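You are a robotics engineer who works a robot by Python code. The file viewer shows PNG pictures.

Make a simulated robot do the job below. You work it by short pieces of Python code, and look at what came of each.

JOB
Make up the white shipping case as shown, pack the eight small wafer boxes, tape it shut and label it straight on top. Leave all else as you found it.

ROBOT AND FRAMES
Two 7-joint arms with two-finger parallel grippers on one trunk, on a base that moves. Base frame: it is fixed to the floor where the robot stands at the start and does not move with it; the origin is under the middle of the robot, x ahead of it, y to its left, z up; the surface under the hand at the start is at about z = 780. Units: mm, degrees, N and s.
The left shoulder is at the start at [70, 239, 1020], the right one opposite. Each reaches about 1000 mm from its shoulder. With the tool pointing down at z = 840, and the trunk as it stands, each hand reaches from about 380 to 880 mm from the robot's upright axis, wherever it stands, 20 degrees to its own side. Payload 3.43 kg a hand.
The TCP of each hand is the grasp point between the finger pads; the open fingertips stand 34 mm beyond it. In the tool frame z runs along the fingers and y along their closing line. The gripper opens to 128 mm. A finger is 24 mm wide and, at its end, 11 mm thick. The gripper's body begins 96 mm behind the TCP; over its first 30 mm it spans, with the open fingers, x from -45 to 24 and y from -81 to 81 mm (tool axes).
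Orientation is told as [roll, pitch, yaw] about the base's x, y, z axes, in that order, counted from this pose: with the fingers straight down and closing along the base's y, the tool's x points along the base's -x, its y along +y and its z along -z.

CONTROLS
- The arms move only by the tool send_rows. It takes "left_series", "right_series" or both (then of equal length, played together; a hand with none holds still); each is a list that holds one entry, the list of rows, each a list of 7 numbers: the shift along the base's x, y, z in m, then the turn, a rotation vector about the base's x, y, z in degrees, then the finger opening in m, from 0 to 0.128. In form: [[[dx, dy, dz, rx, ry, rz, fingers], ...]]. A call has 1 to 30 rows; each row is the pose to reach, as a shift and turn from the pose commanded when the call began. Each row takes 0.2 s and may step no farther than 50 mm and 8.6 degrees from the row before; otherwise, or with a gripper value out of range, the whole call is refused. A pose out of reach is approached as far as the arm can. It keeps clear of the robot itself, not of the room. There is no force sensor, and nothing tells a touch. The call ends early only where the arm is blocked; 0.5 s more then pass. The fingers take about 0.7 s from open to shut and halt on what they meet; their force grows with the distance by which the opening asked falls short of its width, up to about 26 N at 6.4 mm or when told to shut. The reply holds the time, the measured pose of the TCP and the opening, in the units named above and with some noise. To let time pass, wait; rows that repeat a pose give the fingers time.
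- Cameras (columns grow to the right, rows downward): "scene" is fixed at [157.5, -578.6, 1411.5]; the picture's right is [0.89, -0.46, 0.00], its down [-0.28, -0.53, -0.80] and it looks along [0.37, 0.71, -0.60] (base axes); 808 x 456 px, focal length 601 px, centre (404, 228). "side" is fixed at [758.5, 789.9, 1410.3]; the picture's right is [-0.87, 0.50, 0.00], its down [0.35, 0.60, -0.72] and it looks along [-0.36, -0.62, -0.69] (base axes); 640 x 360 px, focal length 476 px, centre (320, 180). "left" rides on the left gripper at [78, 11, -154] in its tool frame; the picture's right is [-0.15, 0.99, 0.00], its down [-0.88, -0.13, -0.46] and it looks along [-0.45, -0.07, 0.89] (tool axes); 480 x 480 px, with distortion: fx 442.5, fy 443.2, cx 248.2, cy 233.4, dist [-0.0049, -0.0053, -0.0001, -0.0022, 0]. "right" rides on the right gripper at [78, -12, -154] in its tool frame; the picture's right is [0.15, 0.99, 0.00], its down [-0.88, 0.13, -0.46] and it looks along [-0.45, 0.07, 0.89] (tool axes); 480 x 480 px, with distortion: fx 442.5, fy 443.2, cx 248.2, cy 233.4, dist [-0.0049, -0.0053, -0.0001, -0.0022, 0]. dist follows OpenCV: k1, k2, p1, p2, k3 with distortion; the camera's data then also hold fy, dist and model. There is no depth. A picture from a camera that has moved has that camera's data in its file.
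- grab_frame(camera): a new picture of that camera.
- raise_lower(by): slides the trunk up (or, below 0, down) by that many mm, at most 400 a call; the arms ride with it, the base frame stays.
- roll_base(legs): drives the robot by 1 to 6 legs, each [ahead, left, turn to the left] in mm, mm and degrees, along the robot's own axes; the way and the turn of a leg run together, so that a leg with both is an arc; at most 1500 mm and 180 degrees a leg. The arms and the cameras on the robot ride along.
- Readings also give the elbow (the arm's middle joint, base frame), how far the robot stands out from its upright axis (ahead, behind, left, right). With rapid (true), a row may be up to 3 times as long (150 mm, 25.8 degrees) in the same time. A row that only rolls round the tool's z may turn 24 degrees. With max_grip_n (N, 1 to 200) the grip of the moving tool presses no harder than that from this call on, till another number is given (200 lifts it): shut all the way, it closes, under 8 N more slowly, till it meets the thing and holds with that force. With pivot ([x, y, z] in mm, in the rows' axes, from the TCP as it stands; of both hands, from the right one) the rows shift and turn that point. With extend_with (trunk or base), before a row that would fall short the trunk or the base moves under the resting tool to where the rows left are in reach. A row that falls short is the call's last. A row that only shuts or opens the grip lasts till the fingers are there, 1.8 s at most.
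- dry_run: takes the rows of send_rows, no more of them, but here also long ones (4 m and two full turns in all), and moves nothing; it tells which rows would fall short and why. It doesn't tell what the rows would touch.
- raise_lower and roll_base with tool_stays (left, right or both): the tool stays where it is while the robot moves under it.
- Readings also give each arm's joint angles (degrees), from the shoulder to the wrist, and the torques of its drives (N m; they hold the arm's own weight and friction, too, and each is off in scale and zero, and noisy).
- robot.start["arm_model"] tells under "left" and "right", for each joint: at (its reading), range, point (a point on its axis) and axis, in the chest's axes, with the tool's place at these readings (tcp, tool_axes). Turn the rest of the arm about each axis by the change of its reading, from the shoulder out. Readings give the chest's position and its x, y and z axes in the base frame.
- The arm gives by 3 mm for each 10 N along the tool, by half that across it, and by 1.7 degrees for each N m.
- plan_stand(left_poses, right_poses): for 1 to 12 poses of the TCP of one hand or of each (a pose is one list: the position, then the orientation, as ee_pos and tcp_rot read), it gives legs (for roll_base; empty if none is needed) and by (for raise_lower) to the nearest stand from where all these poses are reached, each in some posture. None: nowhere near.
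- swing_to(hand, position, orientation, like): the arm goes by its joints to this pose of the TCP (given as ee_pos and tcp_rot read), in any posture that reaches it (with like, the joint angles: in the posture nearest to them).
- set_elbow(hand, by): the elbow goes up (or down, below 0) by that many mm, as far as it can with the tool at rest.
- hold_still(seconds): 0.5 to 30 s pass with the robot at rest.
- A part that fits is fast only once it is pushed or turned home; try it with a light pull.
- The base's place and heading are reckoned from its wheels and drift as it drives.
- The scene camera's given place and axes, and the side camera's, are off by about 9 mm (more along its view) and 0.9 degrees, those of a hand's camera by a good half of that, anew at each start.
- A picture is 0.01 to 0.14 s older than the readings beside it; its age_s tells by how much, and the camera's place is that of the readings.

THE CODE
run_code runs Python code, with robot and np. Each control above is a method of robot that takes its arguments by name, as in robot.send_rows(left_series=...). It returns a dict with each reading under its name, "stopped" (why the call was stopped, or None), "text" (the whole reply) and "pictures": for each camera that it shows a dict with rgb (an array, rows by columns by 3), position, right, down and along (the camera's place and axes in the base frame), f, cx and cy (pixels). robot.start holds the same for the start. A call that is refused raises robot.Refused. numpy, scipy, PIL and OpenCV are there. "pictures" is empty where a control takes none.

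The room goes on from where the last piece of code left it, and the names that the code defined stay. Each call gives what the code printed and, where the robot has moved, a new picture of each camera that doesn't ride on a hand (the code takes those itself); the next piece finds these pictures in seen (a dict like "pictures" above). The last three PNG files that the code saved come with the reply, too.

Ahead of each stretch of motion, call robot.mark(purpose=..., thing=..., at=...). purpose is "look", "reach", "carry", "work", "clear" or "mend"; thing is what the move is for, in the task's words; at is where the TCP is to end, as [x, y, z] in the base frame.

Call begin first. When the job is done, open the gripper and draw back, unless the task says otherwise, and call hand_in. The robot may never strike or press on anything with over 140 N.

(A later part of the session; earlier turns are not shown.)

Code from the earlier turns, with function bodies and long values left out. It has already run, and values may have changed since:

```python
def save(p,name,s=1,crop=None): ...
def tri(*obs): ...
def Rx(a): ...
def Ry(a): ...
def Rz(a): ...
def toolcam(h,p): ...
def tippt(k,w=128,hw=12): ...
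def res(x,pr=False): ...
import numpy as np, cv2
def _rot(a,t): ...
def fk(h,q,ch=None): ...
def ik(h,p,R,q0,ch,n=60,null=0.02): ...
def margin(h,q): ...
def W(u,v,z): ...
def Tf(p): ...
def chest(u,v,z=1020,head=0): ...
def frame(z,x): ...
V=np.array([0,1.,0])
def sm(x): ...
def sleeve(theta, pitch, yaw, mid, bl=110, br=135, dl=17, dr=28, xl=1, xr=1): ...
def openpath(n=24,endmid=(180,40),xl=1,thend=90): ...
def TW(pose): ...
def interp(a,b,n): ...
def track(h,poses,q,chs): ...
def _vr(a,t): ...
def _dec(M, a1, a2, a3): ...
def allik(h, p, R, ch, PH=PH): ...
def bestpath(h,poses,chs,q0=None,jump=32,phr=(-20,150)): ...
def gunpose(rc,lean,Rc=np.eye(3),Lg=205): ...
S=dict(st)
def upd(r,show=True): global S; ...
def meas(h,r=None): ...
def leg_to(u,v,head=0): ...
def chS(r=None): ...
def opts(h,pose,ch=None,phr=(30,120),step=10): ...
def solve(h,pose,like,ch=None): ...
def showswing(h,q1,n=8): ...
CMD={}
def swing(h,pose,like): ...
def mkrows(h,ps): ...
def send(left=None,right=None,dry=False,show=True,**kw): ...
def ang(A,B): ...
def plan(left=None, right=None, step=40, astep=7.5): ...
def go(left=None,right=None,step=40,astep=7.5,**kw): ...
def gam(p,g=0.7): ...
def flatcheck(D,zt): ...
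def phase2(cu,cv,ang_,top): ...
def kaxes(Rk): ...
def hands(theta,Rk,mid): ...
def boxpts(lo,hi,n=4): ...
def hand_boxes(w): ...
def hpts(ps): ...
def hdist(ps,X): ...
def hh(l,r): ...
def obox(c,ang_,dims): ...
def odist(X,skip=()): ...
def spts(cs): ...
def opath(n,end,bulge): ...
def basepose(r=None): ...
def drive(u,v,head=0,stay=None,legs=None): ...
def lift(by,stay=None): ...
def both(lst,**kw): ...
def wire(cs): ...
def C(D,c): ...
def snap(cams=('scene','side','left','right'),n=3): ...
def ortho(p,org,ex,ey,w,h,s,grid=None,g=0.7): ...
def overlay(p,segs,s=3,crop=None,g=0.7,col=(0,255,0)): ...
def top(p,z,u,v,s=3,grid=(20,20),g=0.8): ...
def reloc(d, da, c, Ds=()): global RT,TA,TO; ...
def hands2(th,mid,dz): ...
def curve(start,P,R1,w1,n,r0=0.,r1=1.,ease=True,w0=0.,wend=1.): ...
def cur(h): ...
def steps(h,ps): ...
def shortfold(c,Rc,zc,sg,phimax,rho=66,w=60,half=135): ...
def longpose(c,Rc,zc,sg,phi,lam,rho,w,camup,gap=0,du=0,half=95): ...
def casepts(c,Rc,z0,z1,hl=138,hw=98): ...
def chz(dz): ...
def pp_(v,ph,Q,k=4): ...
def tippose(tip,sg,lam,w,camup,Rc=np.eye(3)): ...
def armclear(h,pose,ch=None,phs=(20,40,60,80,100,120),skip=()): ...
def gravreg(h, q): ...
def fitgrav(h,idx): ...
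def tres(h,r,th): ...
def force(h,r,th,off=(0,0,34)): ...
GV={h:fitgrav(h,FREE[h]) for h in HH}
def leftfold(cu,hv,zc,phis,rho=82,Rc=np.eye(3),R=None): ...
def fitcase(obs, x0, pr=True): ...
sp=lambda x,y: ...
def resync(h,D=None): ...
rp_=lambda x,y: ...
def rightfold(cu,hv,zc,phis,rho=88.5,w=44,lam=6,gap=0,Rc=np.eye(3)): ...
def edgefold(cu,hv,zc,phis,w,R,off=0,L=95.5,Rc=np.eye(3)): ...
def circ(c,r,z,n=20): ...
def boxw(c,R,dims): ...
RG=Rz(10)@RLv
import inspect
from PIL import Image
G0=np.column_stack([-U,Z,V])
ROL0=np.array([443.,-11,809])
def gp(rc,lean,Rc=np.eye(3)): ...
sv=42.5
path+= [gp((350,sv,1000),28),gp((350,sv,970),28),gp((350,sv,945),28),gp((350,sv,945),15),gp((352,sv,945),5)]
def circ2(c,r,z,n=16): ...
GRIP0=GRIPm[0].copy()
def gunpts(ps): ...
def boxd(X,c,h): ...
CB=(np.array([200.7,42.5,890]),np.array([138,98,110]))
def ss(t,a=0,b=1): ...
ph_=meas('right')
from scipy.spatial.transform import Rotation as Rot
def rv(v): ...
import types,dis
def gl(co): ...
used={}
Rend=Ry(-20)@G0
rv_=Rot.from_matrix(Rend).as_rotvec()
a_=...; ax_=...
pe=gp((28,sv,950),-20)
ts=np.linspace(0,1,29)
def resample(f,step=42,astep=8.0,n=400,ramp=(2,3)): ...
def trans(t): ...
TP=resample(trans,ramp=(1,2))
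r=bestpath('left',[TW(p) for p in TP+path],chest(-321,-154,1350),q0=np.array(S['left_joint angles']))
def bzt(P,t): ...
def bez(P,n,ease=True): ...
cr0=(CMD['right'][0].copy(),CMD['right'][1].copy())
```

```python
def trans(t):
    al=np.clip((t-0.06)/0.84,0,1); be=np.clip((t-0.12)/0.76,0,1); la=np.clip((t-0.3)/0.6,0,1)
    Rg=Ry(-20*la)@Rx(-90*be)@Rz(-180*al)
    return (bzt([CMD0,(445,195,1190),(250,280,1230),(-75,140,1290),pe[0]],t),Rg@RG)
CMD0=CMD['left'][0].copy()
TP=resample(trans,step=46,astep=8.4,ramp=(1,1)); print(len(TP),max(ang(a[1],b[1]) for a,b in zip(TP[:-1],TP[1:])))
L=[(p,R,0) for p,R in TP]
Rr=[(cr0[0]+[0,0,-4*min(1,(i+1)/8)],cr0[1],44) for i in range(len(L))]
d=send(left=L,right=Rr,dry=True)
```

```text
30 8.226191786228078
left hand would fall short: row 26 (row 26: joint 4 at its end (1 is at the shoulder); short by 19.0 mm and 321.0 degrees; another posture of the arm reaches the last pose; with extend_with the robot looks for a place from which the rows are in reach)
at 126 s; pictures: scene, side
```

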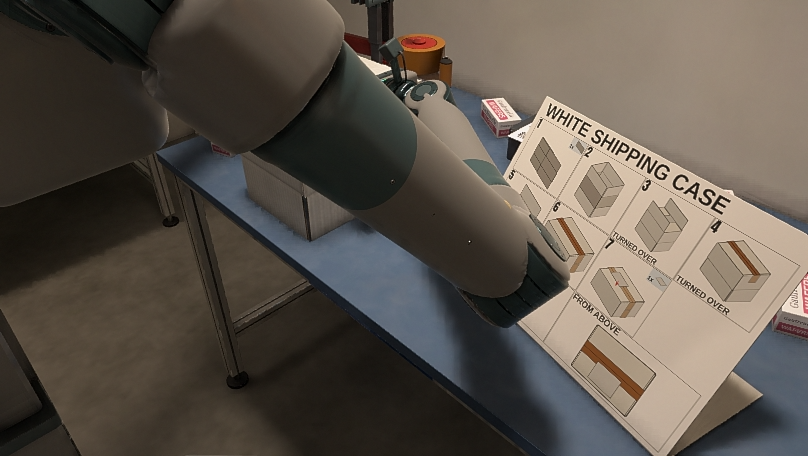

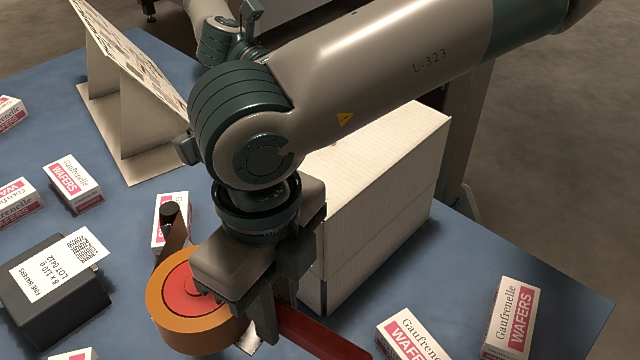

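```python
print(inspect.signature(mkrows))
_mk0=mkrows
def mkrows(*a,**k):
    rows=[list(r) for r in _mk0(*a,**k)]
    prev=np.zeros(3)
    for r in rows:
        v=np.array(r[3:6]); n=np.linalg.norm(v)
        if n>90:
            alt=v*(n-360)/n
            if np.linalg.norm(alt-prev)<np.linalg.norm(v-prev): v=alt
        r[3:6]=[float(x) for x in v]; prev=v
    return rows
print(np.array(_mk0('left',L))[22:,3:6]); print(np.array(mkrows('left',L))[22:,3:6])
d=send(left=L,right=Rr,dry=True)
```

```text
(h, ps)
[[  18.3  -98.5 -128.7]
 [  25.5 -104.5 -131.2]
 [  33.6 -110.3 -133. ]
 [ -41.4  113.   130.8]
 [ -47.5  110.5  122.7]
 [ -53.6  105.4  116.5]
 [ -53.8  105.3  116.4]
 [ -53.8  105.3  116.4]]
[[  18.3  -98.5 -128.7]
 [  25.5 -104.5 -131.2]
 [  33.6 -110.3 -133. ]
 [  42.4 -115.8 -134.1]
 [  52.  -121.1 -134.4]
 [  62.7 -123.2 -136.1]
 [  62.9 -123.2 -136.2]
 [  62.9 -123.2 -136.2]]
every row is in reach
at 126 s; pictures: scene, side
```

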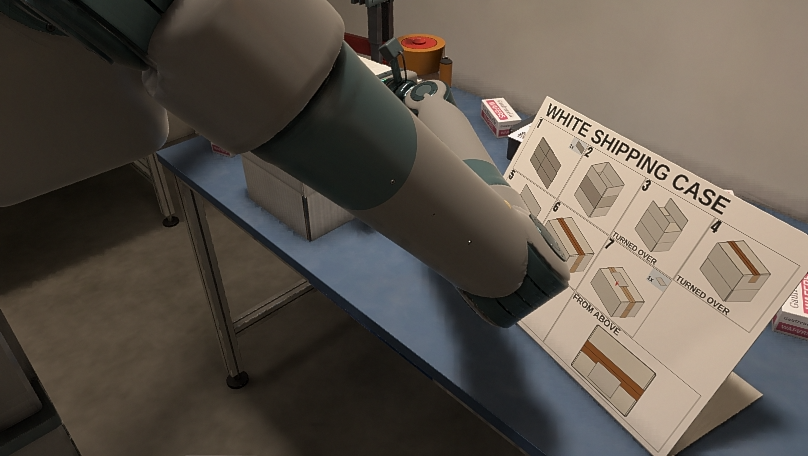

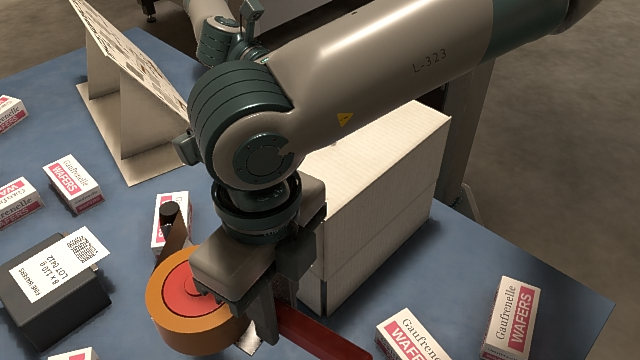

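```python
P36=snap(['scene','side','left','right'])
def gunsegs(ps,ROLt=None):
    segs=[]
    T_=lambda X: ps[0]+((np.array(X)-GRIP0)@RG)@ps[1].T
    for c,r in ((ROL0,12),((486,103),54)):
        for z in (785,833):
            X=T_(circ2(c,r,z,24)); segs+=[(X[i],X[(i+1)%24]) for i in range(24)]
    X=T_([[463,5,785],[463,5,833]]); segs.append((X[0],X[1]))
    return segs
ps=meas('left')
a=overlay(C(P36,'side'),gunsegs(ps),5,(120,180,300,360)); b=overlay(C(P36,'scene'),gunsegs(ps),9,(370,10,470,110))
a=np.array(a);b=np.array(b); print(a.shape,b.shape)
Image.fromarray(np.hstack([a,b])).save('a.png')
```

```text
(900, 900, 3) (900, 900, 3)
at 126 s; pictures: a.png
```

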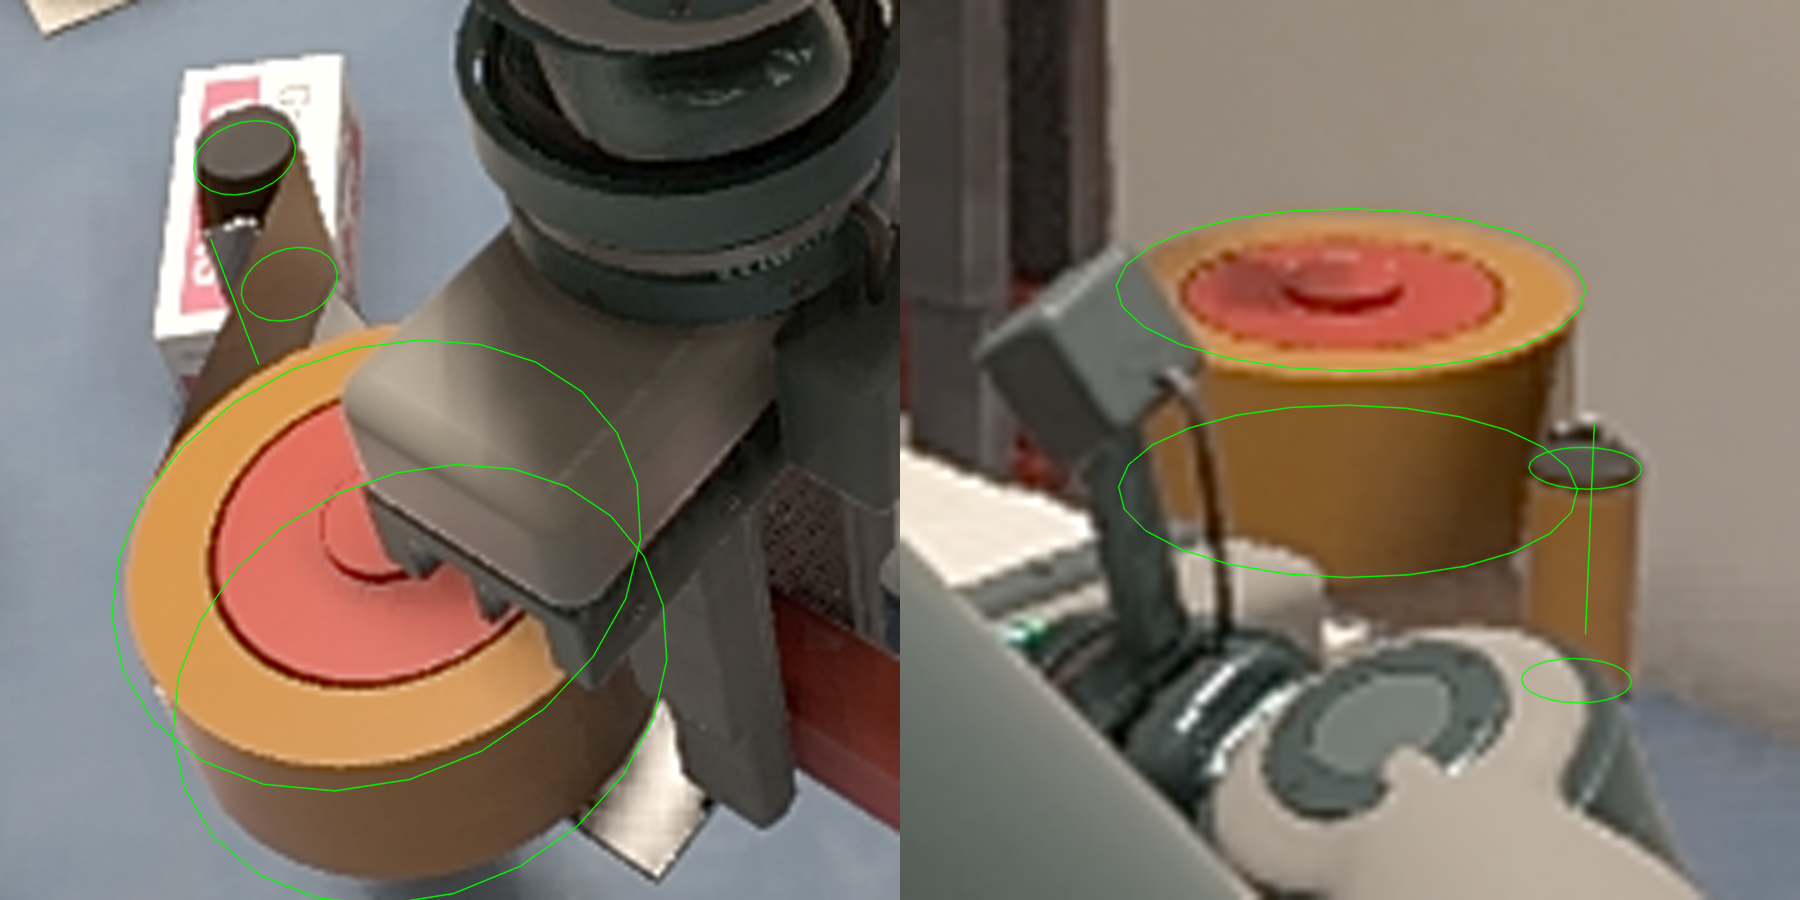

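```python
X=tri((C(P36,'side'),168.6,208.2),(C(P36,'scene'),445.9,60.9)); print(X)
X=X[0] if isinstance(X,tuple) else X
print(ps[1].T@(X-ps[0]))
robot.mark(purpose='carry',thing='tape gun',at=W(*pe[0]).tolist())
send(left=L,right=Rr)
P37=snap(['scene','side','left','right'])
print(meas('left')[0]-CMD['left'][0],ang(meas('left')[1],CMD['left'][1]),force('right',S,GV['right']),force('left',S,GV['left']))
Image.fromarray(np.hstack([P37['left']['rgb'],P37['right']['rgb']])).resize((1600,800)).save('a.png')
```

```text
(array([443.2, -11.2, 992.2]), [0.4, 0.4])
[181.9  34.  -15. ]
!! off right [0.1 1.1 5. ] 0.7
t 134.3 stopped: None | base [32.7, 6.1, 17.1] chest z 1347.7
  left T [ -34.1   55.6 1125.3] z [-0.0, -1.0, 0.01] x [0.18, -0.01, -0.98] w 21.5 q [-18  25  24 133 125 -88 -70]
  right T [ 200.8   22.8 1014.2] z [0.0, 1.0, -0.09] x [0.0, 0.09, 1.0] w 43.4 q [ 36  17 -62  94 109 -32 111]
[0.8 0.9 2.8] 0.6934792817516758 [ -1.3  -4.8 -10.9] [0.2 1.  3.7]
at 134 s; pictures: scene, side, a.png
```

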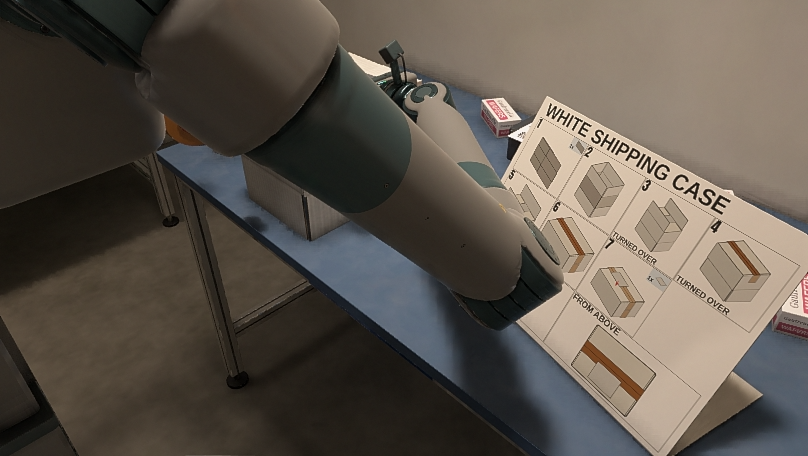

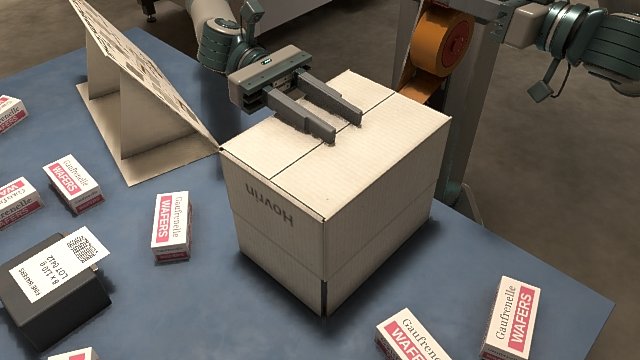

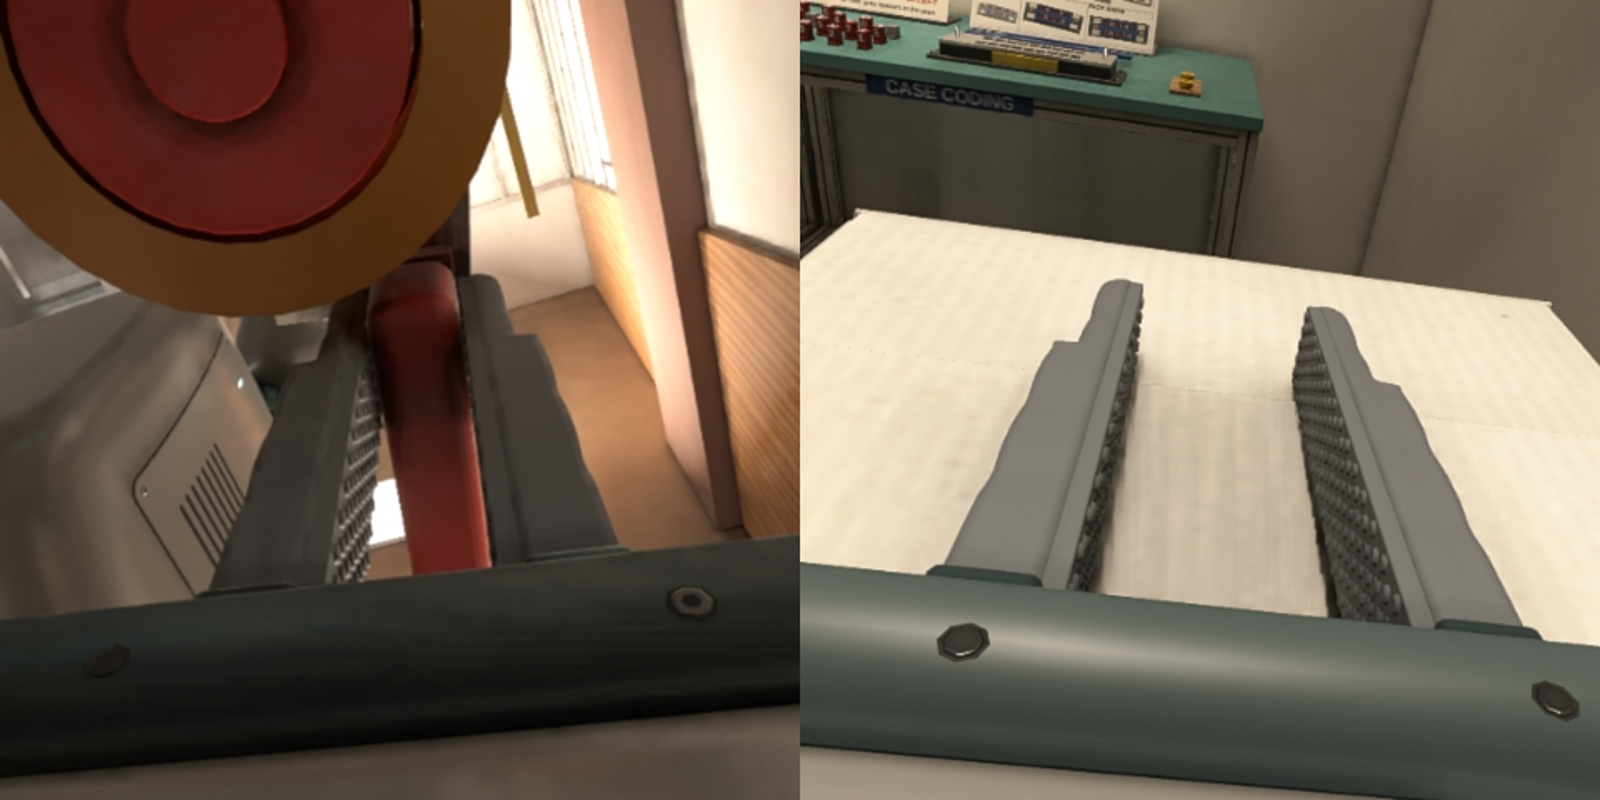

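```python
ROLt=np.array([181.5,33.3,11.0]); ROL0=GRIP0+RG@ROLt; print(ROL0)
ps=meas('left'); print('roller now',ps[0]+ps[1]@ROLt)
cs=casepts(np.array([200.7,42.5]),np.eye(3),878,1000)
segs=wire(cs)+gunsegs(ps)+[(np.array([63,42.5,1000]),np.array([338,42.5,1000])),(np.array([63,42.5,1000]),np.array([63,42.5,945]))]
a=overlay(C(P37,'side'),segs,4,(200,0,500,250)); b=overlay(C(P37,'scene'),segs,4,(130,10,430,260))
Image.fromarray(np.array(a)).save('a.png'); Image.fromarray(np.array(b)).save('b.png')
Image.fromarray(np.hstack([np.array(top(C(P37,'side'),1000,(40,360),(-80,160),3)),np.array(top(C(P37,'right'),1000,(40,360),(-80,160),3))])).save('c.png')
```

```text
[441.8 -11.9 810.2]
roller now [ 31.4  42.8 952.9]
at 134 s; pictures: a.png, b.png, c.png
```

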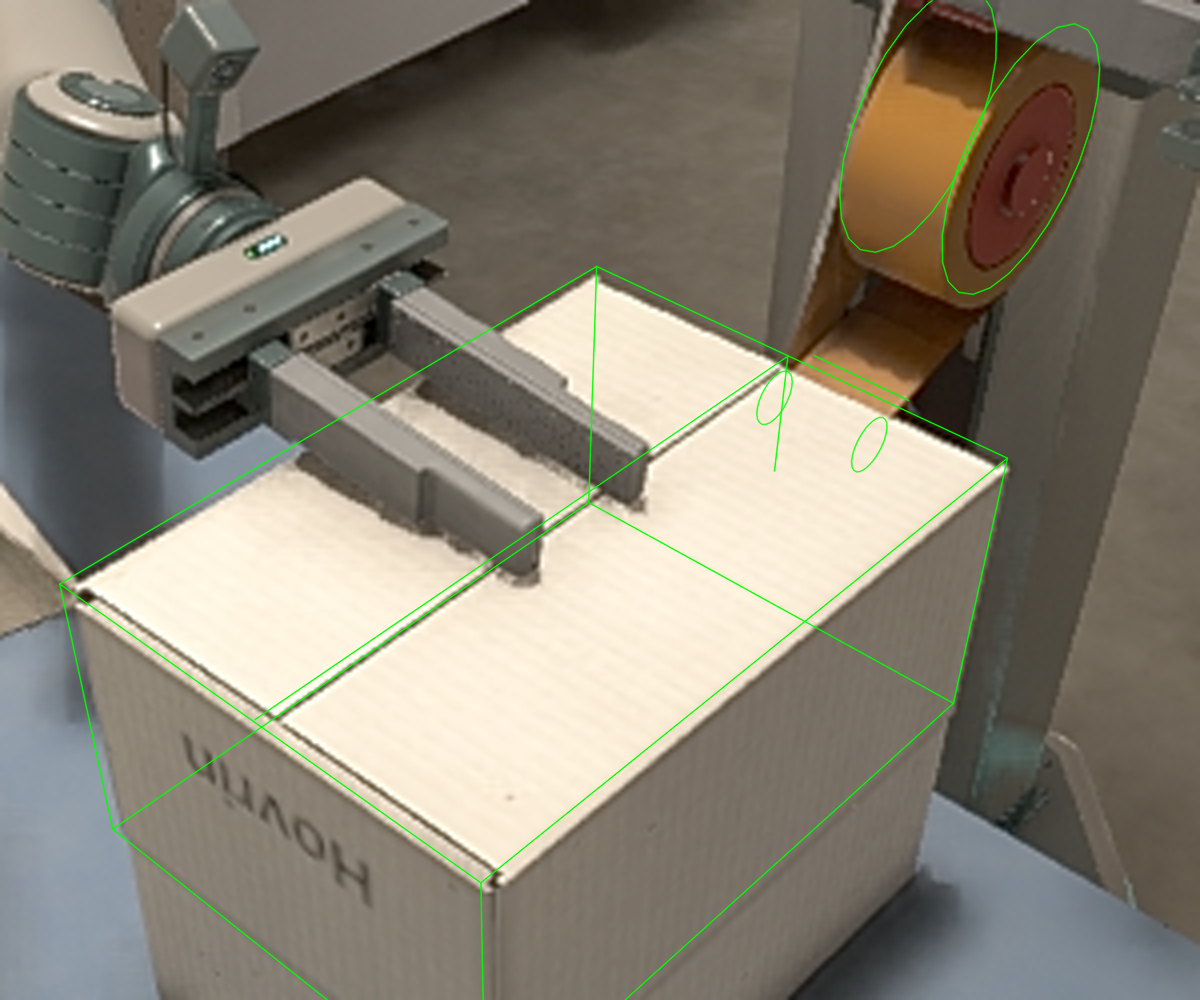

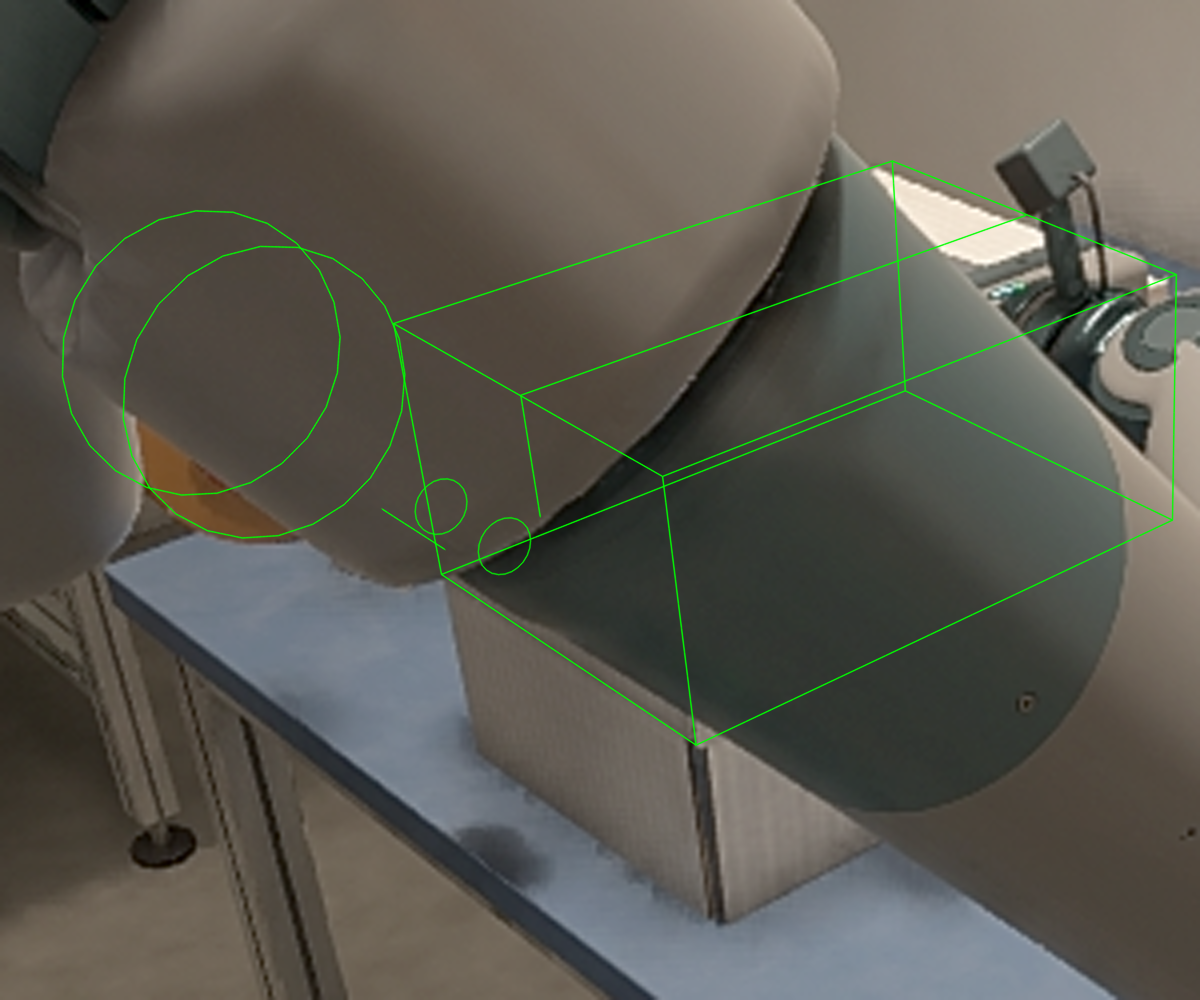

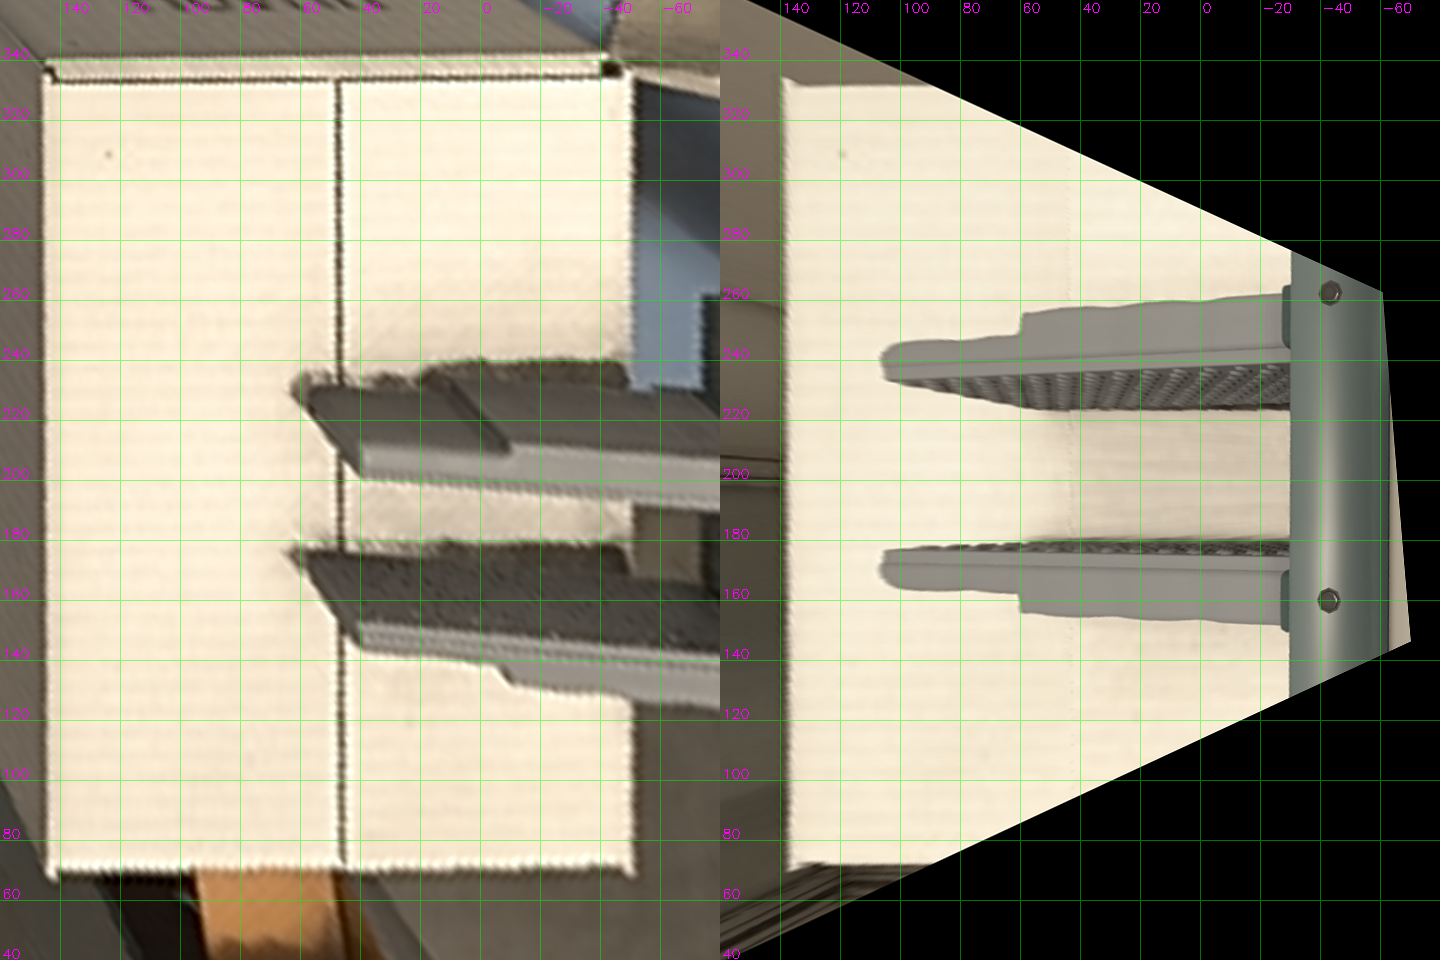

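```python
sv=44.7
def roller(r=None):
    p,R=meas('left',r); return p+R@ROLt
def lean_(r=None):
    p,R=meas('left',r); a=R@RG.T@V; return np.degrees(np.arctan2(a[0],a[2]))
def st(tag=''):
    print(tag,'roller',roller(),'cmd',CMD['left'][0]+CMD['left'][1]@ROLt,'lean %.1f'%lean_(),'tq',S['left_joint torques'],'F',force('left',S,GV['left']),'FR',force('right',S,GV['right']),'w',S['left_gripper_width'])
def GL(lst): return [gp((u_,sv,z_),l_)+(0,) for u_,z_,l_ in lst]
st()
robot.mark(purpose='work',thing='tape gun on the near end wall',at=W(*gp((54,sv,942),-22)[0]).tolist())
send(left=GL([(38,945,-21),(47,942,-22),(52,941,-22),(55,941,-22)]),show=False); st()
```

```text
roller [ 31.4  42.8 952.9] cmd [ 29.4  43.7 949.6] lean -20.4 tq [2.06, 11.43, 3.49, 5.76, 1.97, 1.43, 0.01] F [0.2 1.  3.7] FR [ -1.3  -4.8 -10.9] w 21.5
 roller [ 51.6  43.9 940.4] cmd [ 55.   44.7 941. ] lean -20.9 tq [4.65, 10.61, 4.46, 5.54, 1.45, 2.05, -0.59] F [3.4 1.  3.4] FR [ -1.5  -4.2 -10.2] w 21.5
at 136 s; pictures: scene, side
```

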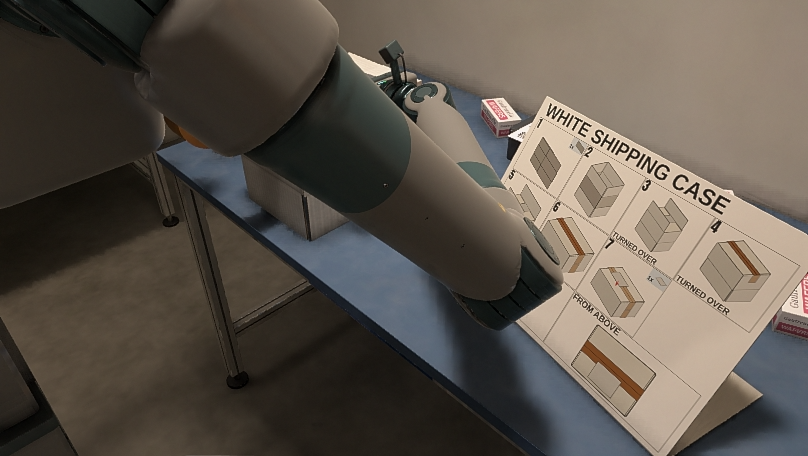

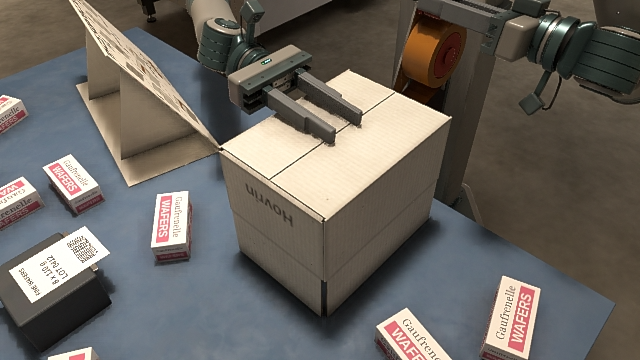

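```python
robot.mark(purpose='work',thing='tape up the near end wall',at=W(*gp((56,sv,990),-22)[0]).tolist())
send(left=GL([(56.5,943,-22),(56.5,950,-22),(56.5,960,-22),(56.5,970,-22),(56.5,980,-22),(56.5,987,-22)]),show=False); st()
P38=snap(['scene','side','left','right'])
a=np.array(Image.fromarray(P38['side']['rgb'][0:200,300:500]).resize((800,800),Image.LANCZOS)); b=np.array(Image.fromarray(P38['left']['rgb']).resize((800,800)))
Image.fromarray(np.hstack([a,b])).save('a.png')
```

```text
roller [ 52.6  44.8 982.8] cmd [ 56.5  44.7 987. ] lean -20.5 tq [6.6, 12.23, 4.94, 4.58, 1.37, 2.52, -0.76] F [4.1 1.1 4.6] FR [-1.9 -4.1 -9.9] w 21.5
at 137 s; pictures: scene, side, a.png
```

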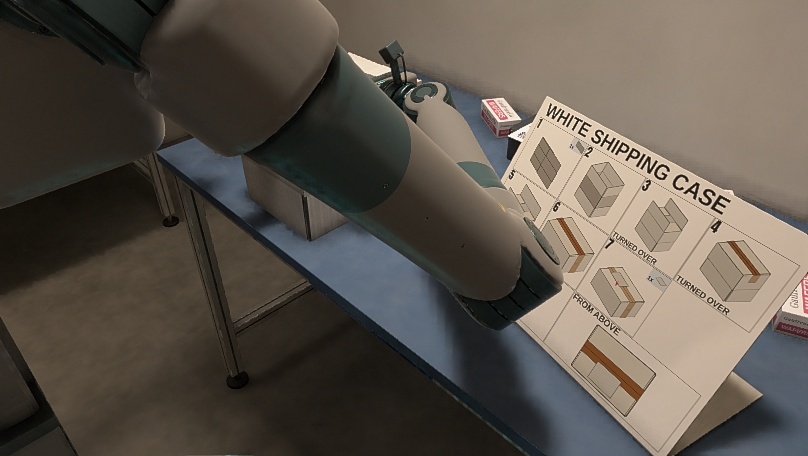

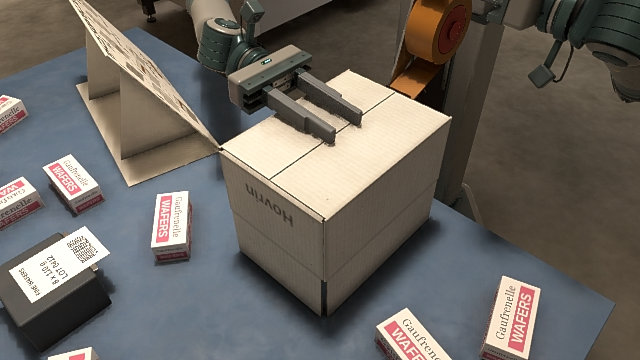

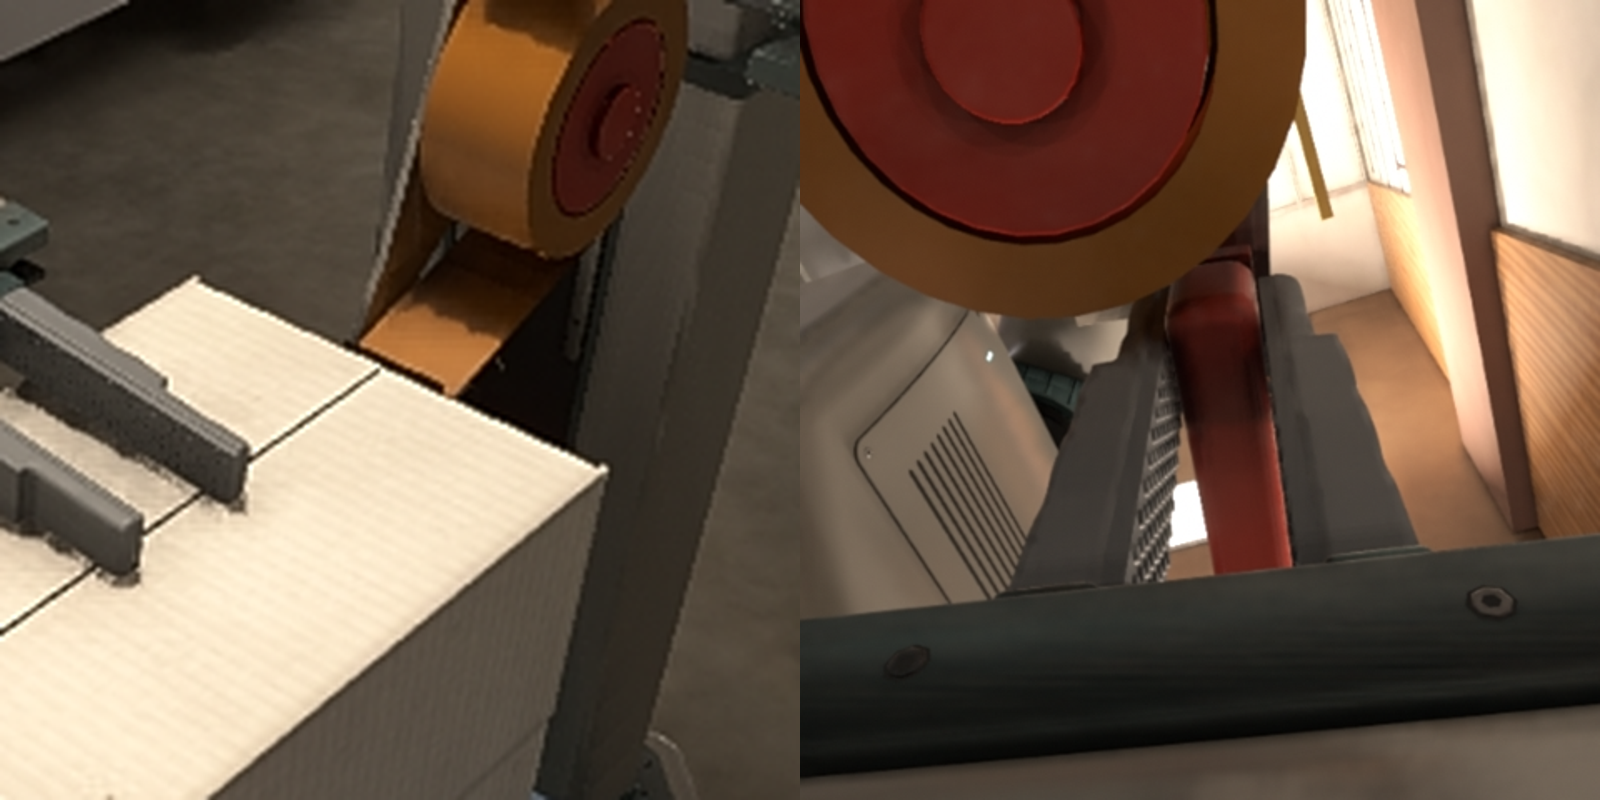

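```python
robot.mark(purpose='work',thing='tape over the edge onto the bottom seam',at=W(*gp((105,sv,1010),-6)[0]).tolist())
send(left=GL([(56.5,994,-22),(57,1001,-22),(59.5,1006,-21),(64,1009.5,-20),(70,1011.5,-18),(79,1011.5,-15),(90,1011,-11),(100,1010.5,-8),(105,1010,-6)]),show=False); st()
P39=snap(['scene','side','left','right'])
a=np.array(Image.fromarray(P39['side']['rgb'][0:200,280:480]).resize((800,800),Image.LANCZOS)); b=np.array(Image.fromarray(P39['right']['rgb']).resize((800,800)))
Image.fromarray(np.hstack([a,b])).save('a.png')
```

```text
!! off left [0.6 0.3 1.5] 2.2
 roller [  98.5   44.5 1010.9] cmd [ 105.    44.7 1010. ] lean -3.8 tq [10.73, 13.21, 5.6, 2.94, -0.38, 2.02, -1.15] F [ 6.3 -0.5 -1.4] FR [-2.3 -4.2 -9.4] w 26.9
at 140 s; pictures: scene, side, a.png
```

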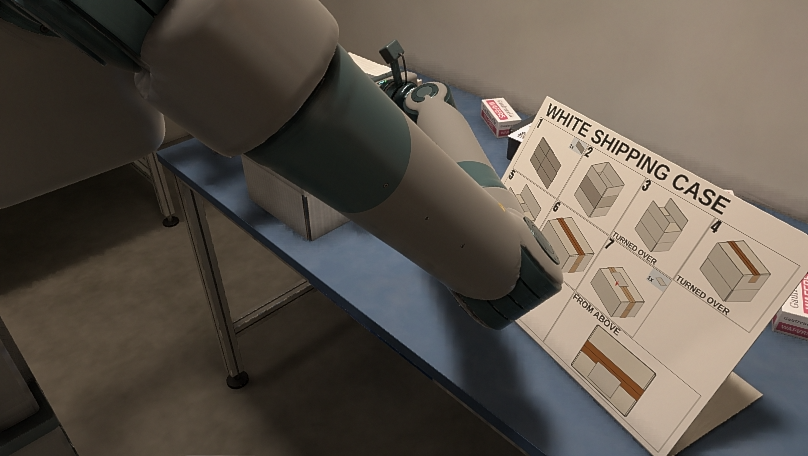

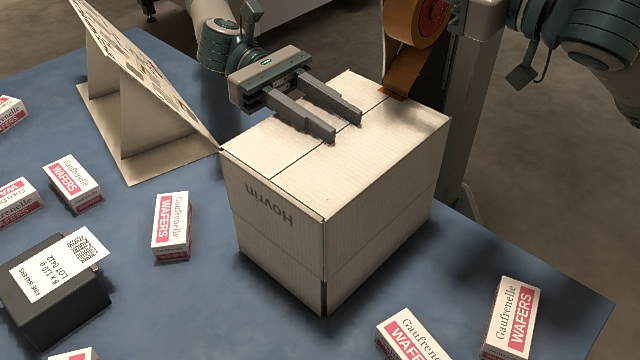

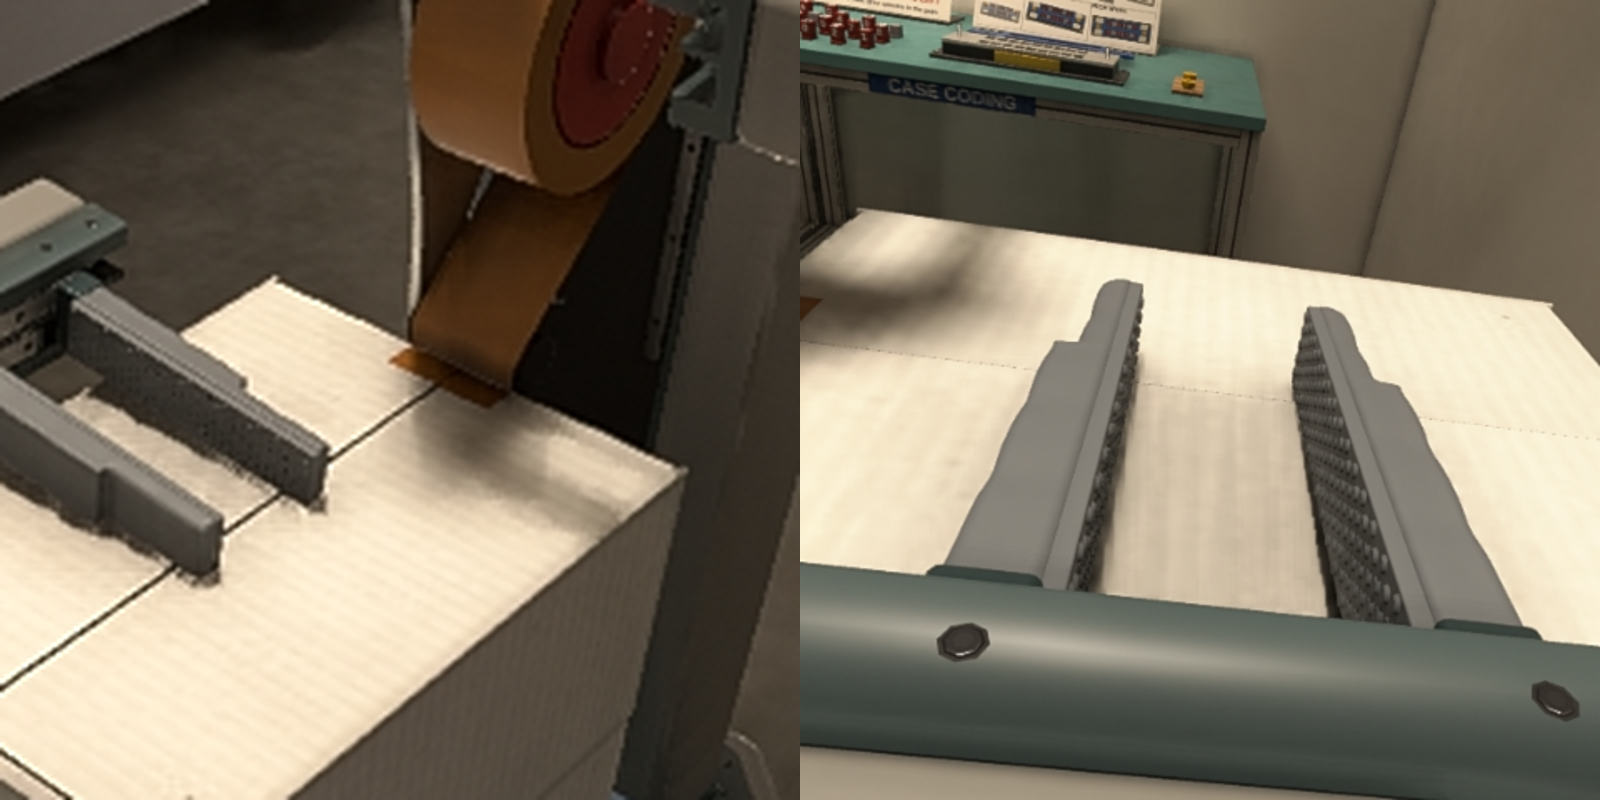

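```python
ps=meas('left')
def gunpose_eff(ps,dl):  # gun rotated by dl (lean) about the grip
    return (ps[0],Ry(dl)@ps[1])
segs=gunsegs(gunpose_eff(ps,12))
a=overlay(C(P39,'side'),segs,7,(350,0,480,130))
b=np.array(Image.fromarray(gam(P39['left'],0.6)['rgb'] if isinstance(gam(P39['left'],0.6),dict) else gam(P39['left'],0.6)).resize((910,910)))
Image.fromarray(np.hstack([np.array(a),b])).save('a.png')
save(P39['side'],'b.png',12,(360,55,450,125))
Image.fromarray(np.array(top(C(P39,'side'),1000,(20,160),(-20,120),6))).save('c.png')
```

```text
at 140 s; pictures: a.png, b.png, c.png
```

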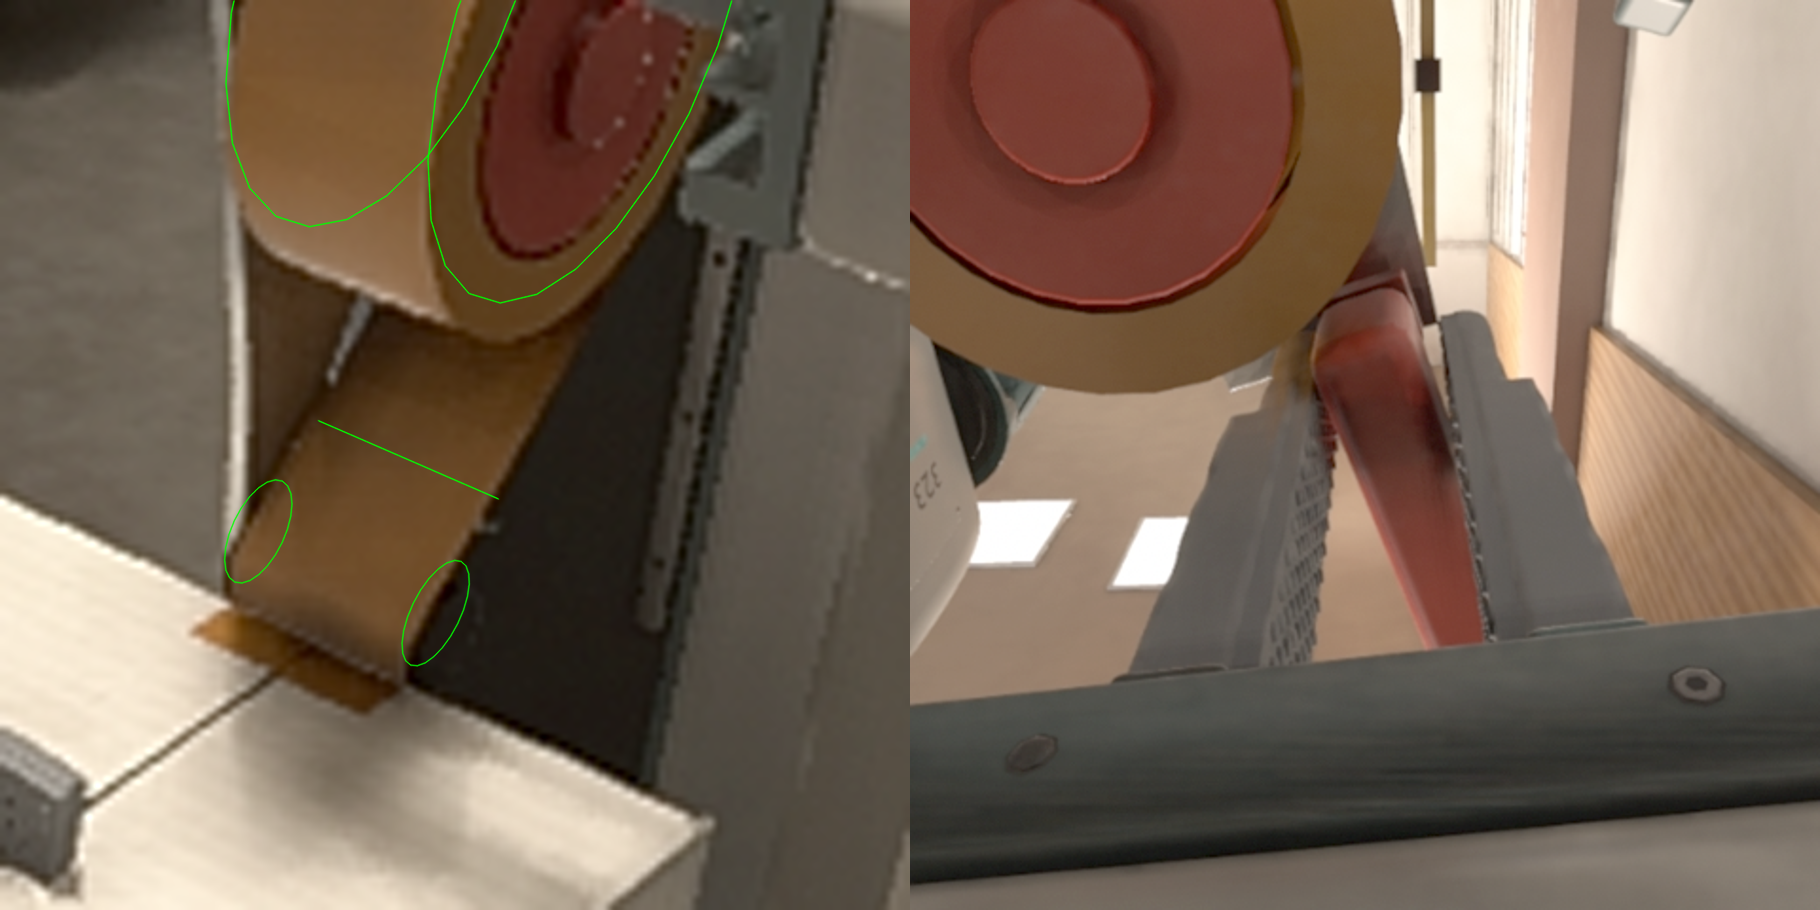

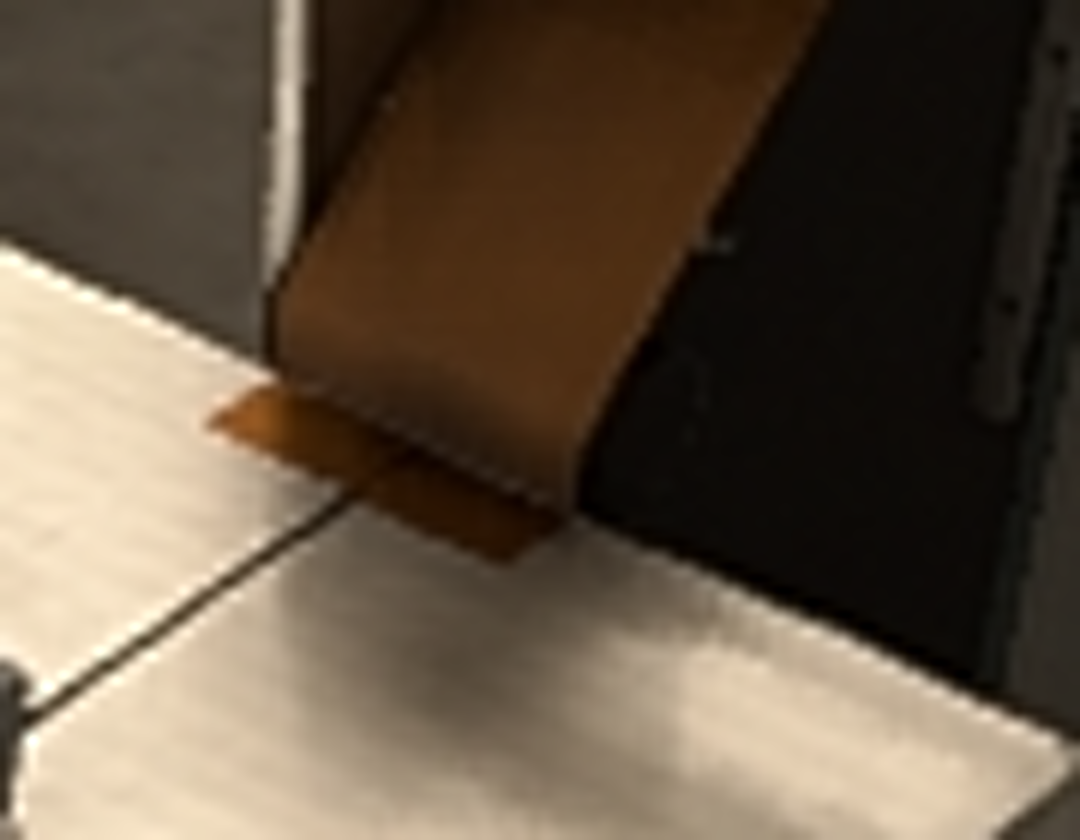

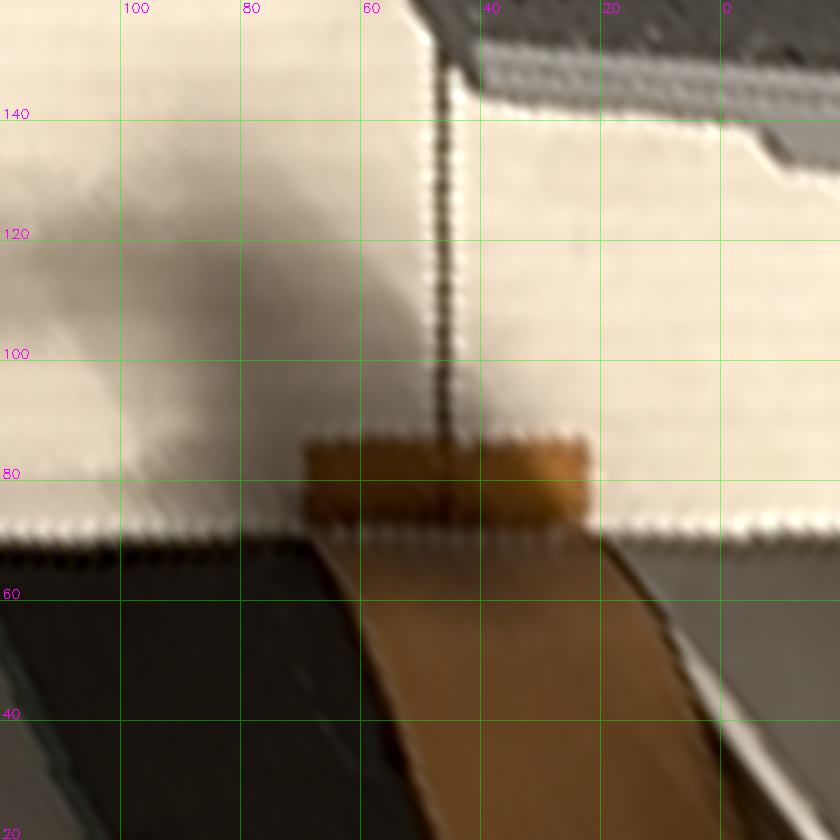

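```python
def tcam(D,h='left'):
    p=dict(C(D,h)); pl,Rl=meas(h,D['S'])
    q=dict(p); q['position']=Rl.T@(np.array(p['position'])-pl)
    for k in('right','down','along'): q[k]=Rl.T@np.array(p[k])
    return q
def toolview(D,z,xr=(-70,130),yr=(-100,60),s=5,h='left'):
    q=tcam(D,h)
    return np.array(ortho(q,np.array([xr[1],yr[0],z]),np.array([0,1.,0]),np.array([-1.,0,0]),yr[1]-yr[0],xr[1]-xr[0],s,grid=10,g=0.6))
a=toolview(P38,-10);b=toolview(P39,-10)
Image.fromarray(np.hstack([a,b])).save('a.png'); print(a.shape)
```

```text
Traceback (most recent call last):
  File "code90", line 10, in <module>
    a=toolview(P38,-10);b=toolview(P39,-10)
  File "code90", line 9, in toolview
    return np.array(ortho(q,np.array([xr[1],yr[0],z]),np.array([0,1.,0]),np.array([-1.,0,0]),yr[1]-yr[0],xr[1]-xr[0],s,grid=10,g=0.6))
                    ~~~~~^^^^^^^^^^^^^^^^^^^^^^^^^^^^^^^^^^^^^^^^^^^^^^^^^^^^^^^^^^^^^^^^^^^^^^^^^^^^^^^^^^^^^^^^^^^^^^^^^^^^^^^^^^^^
  File "code34", line 19, in ortho
    for e,L,hor,gr in((np.array(ex,float),w,0,grid[0]),(np.array(ey,float),h,1,grid[1])):
                                              ~~~~^^^
TypeError: 'int' object is not subscriptable
at 140 s; pictures: none, as the robot has not moved
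```

```python
def toolview(D,z,xr=(-70,130),yr=(-100,60),s=5,h='left'):
    q=tcam(D,h)
    return np.array(ortho(q,np.array([xr[1],yr[0],z]),np.array([0,1.,0]),np.array([-1.,0,0]),yr[1]-yr[0],xr[1]-xr[0],s,grid=(10,10),g=0.6))
a=toolview(P38,-10);b=toolview(P39,-10)
Image.fromarray(np.hstack([a,b])).save('a.png'); print(a.shape)
```

```text
(1000, 800, 3)
at 140 s; pictures: a.png
```

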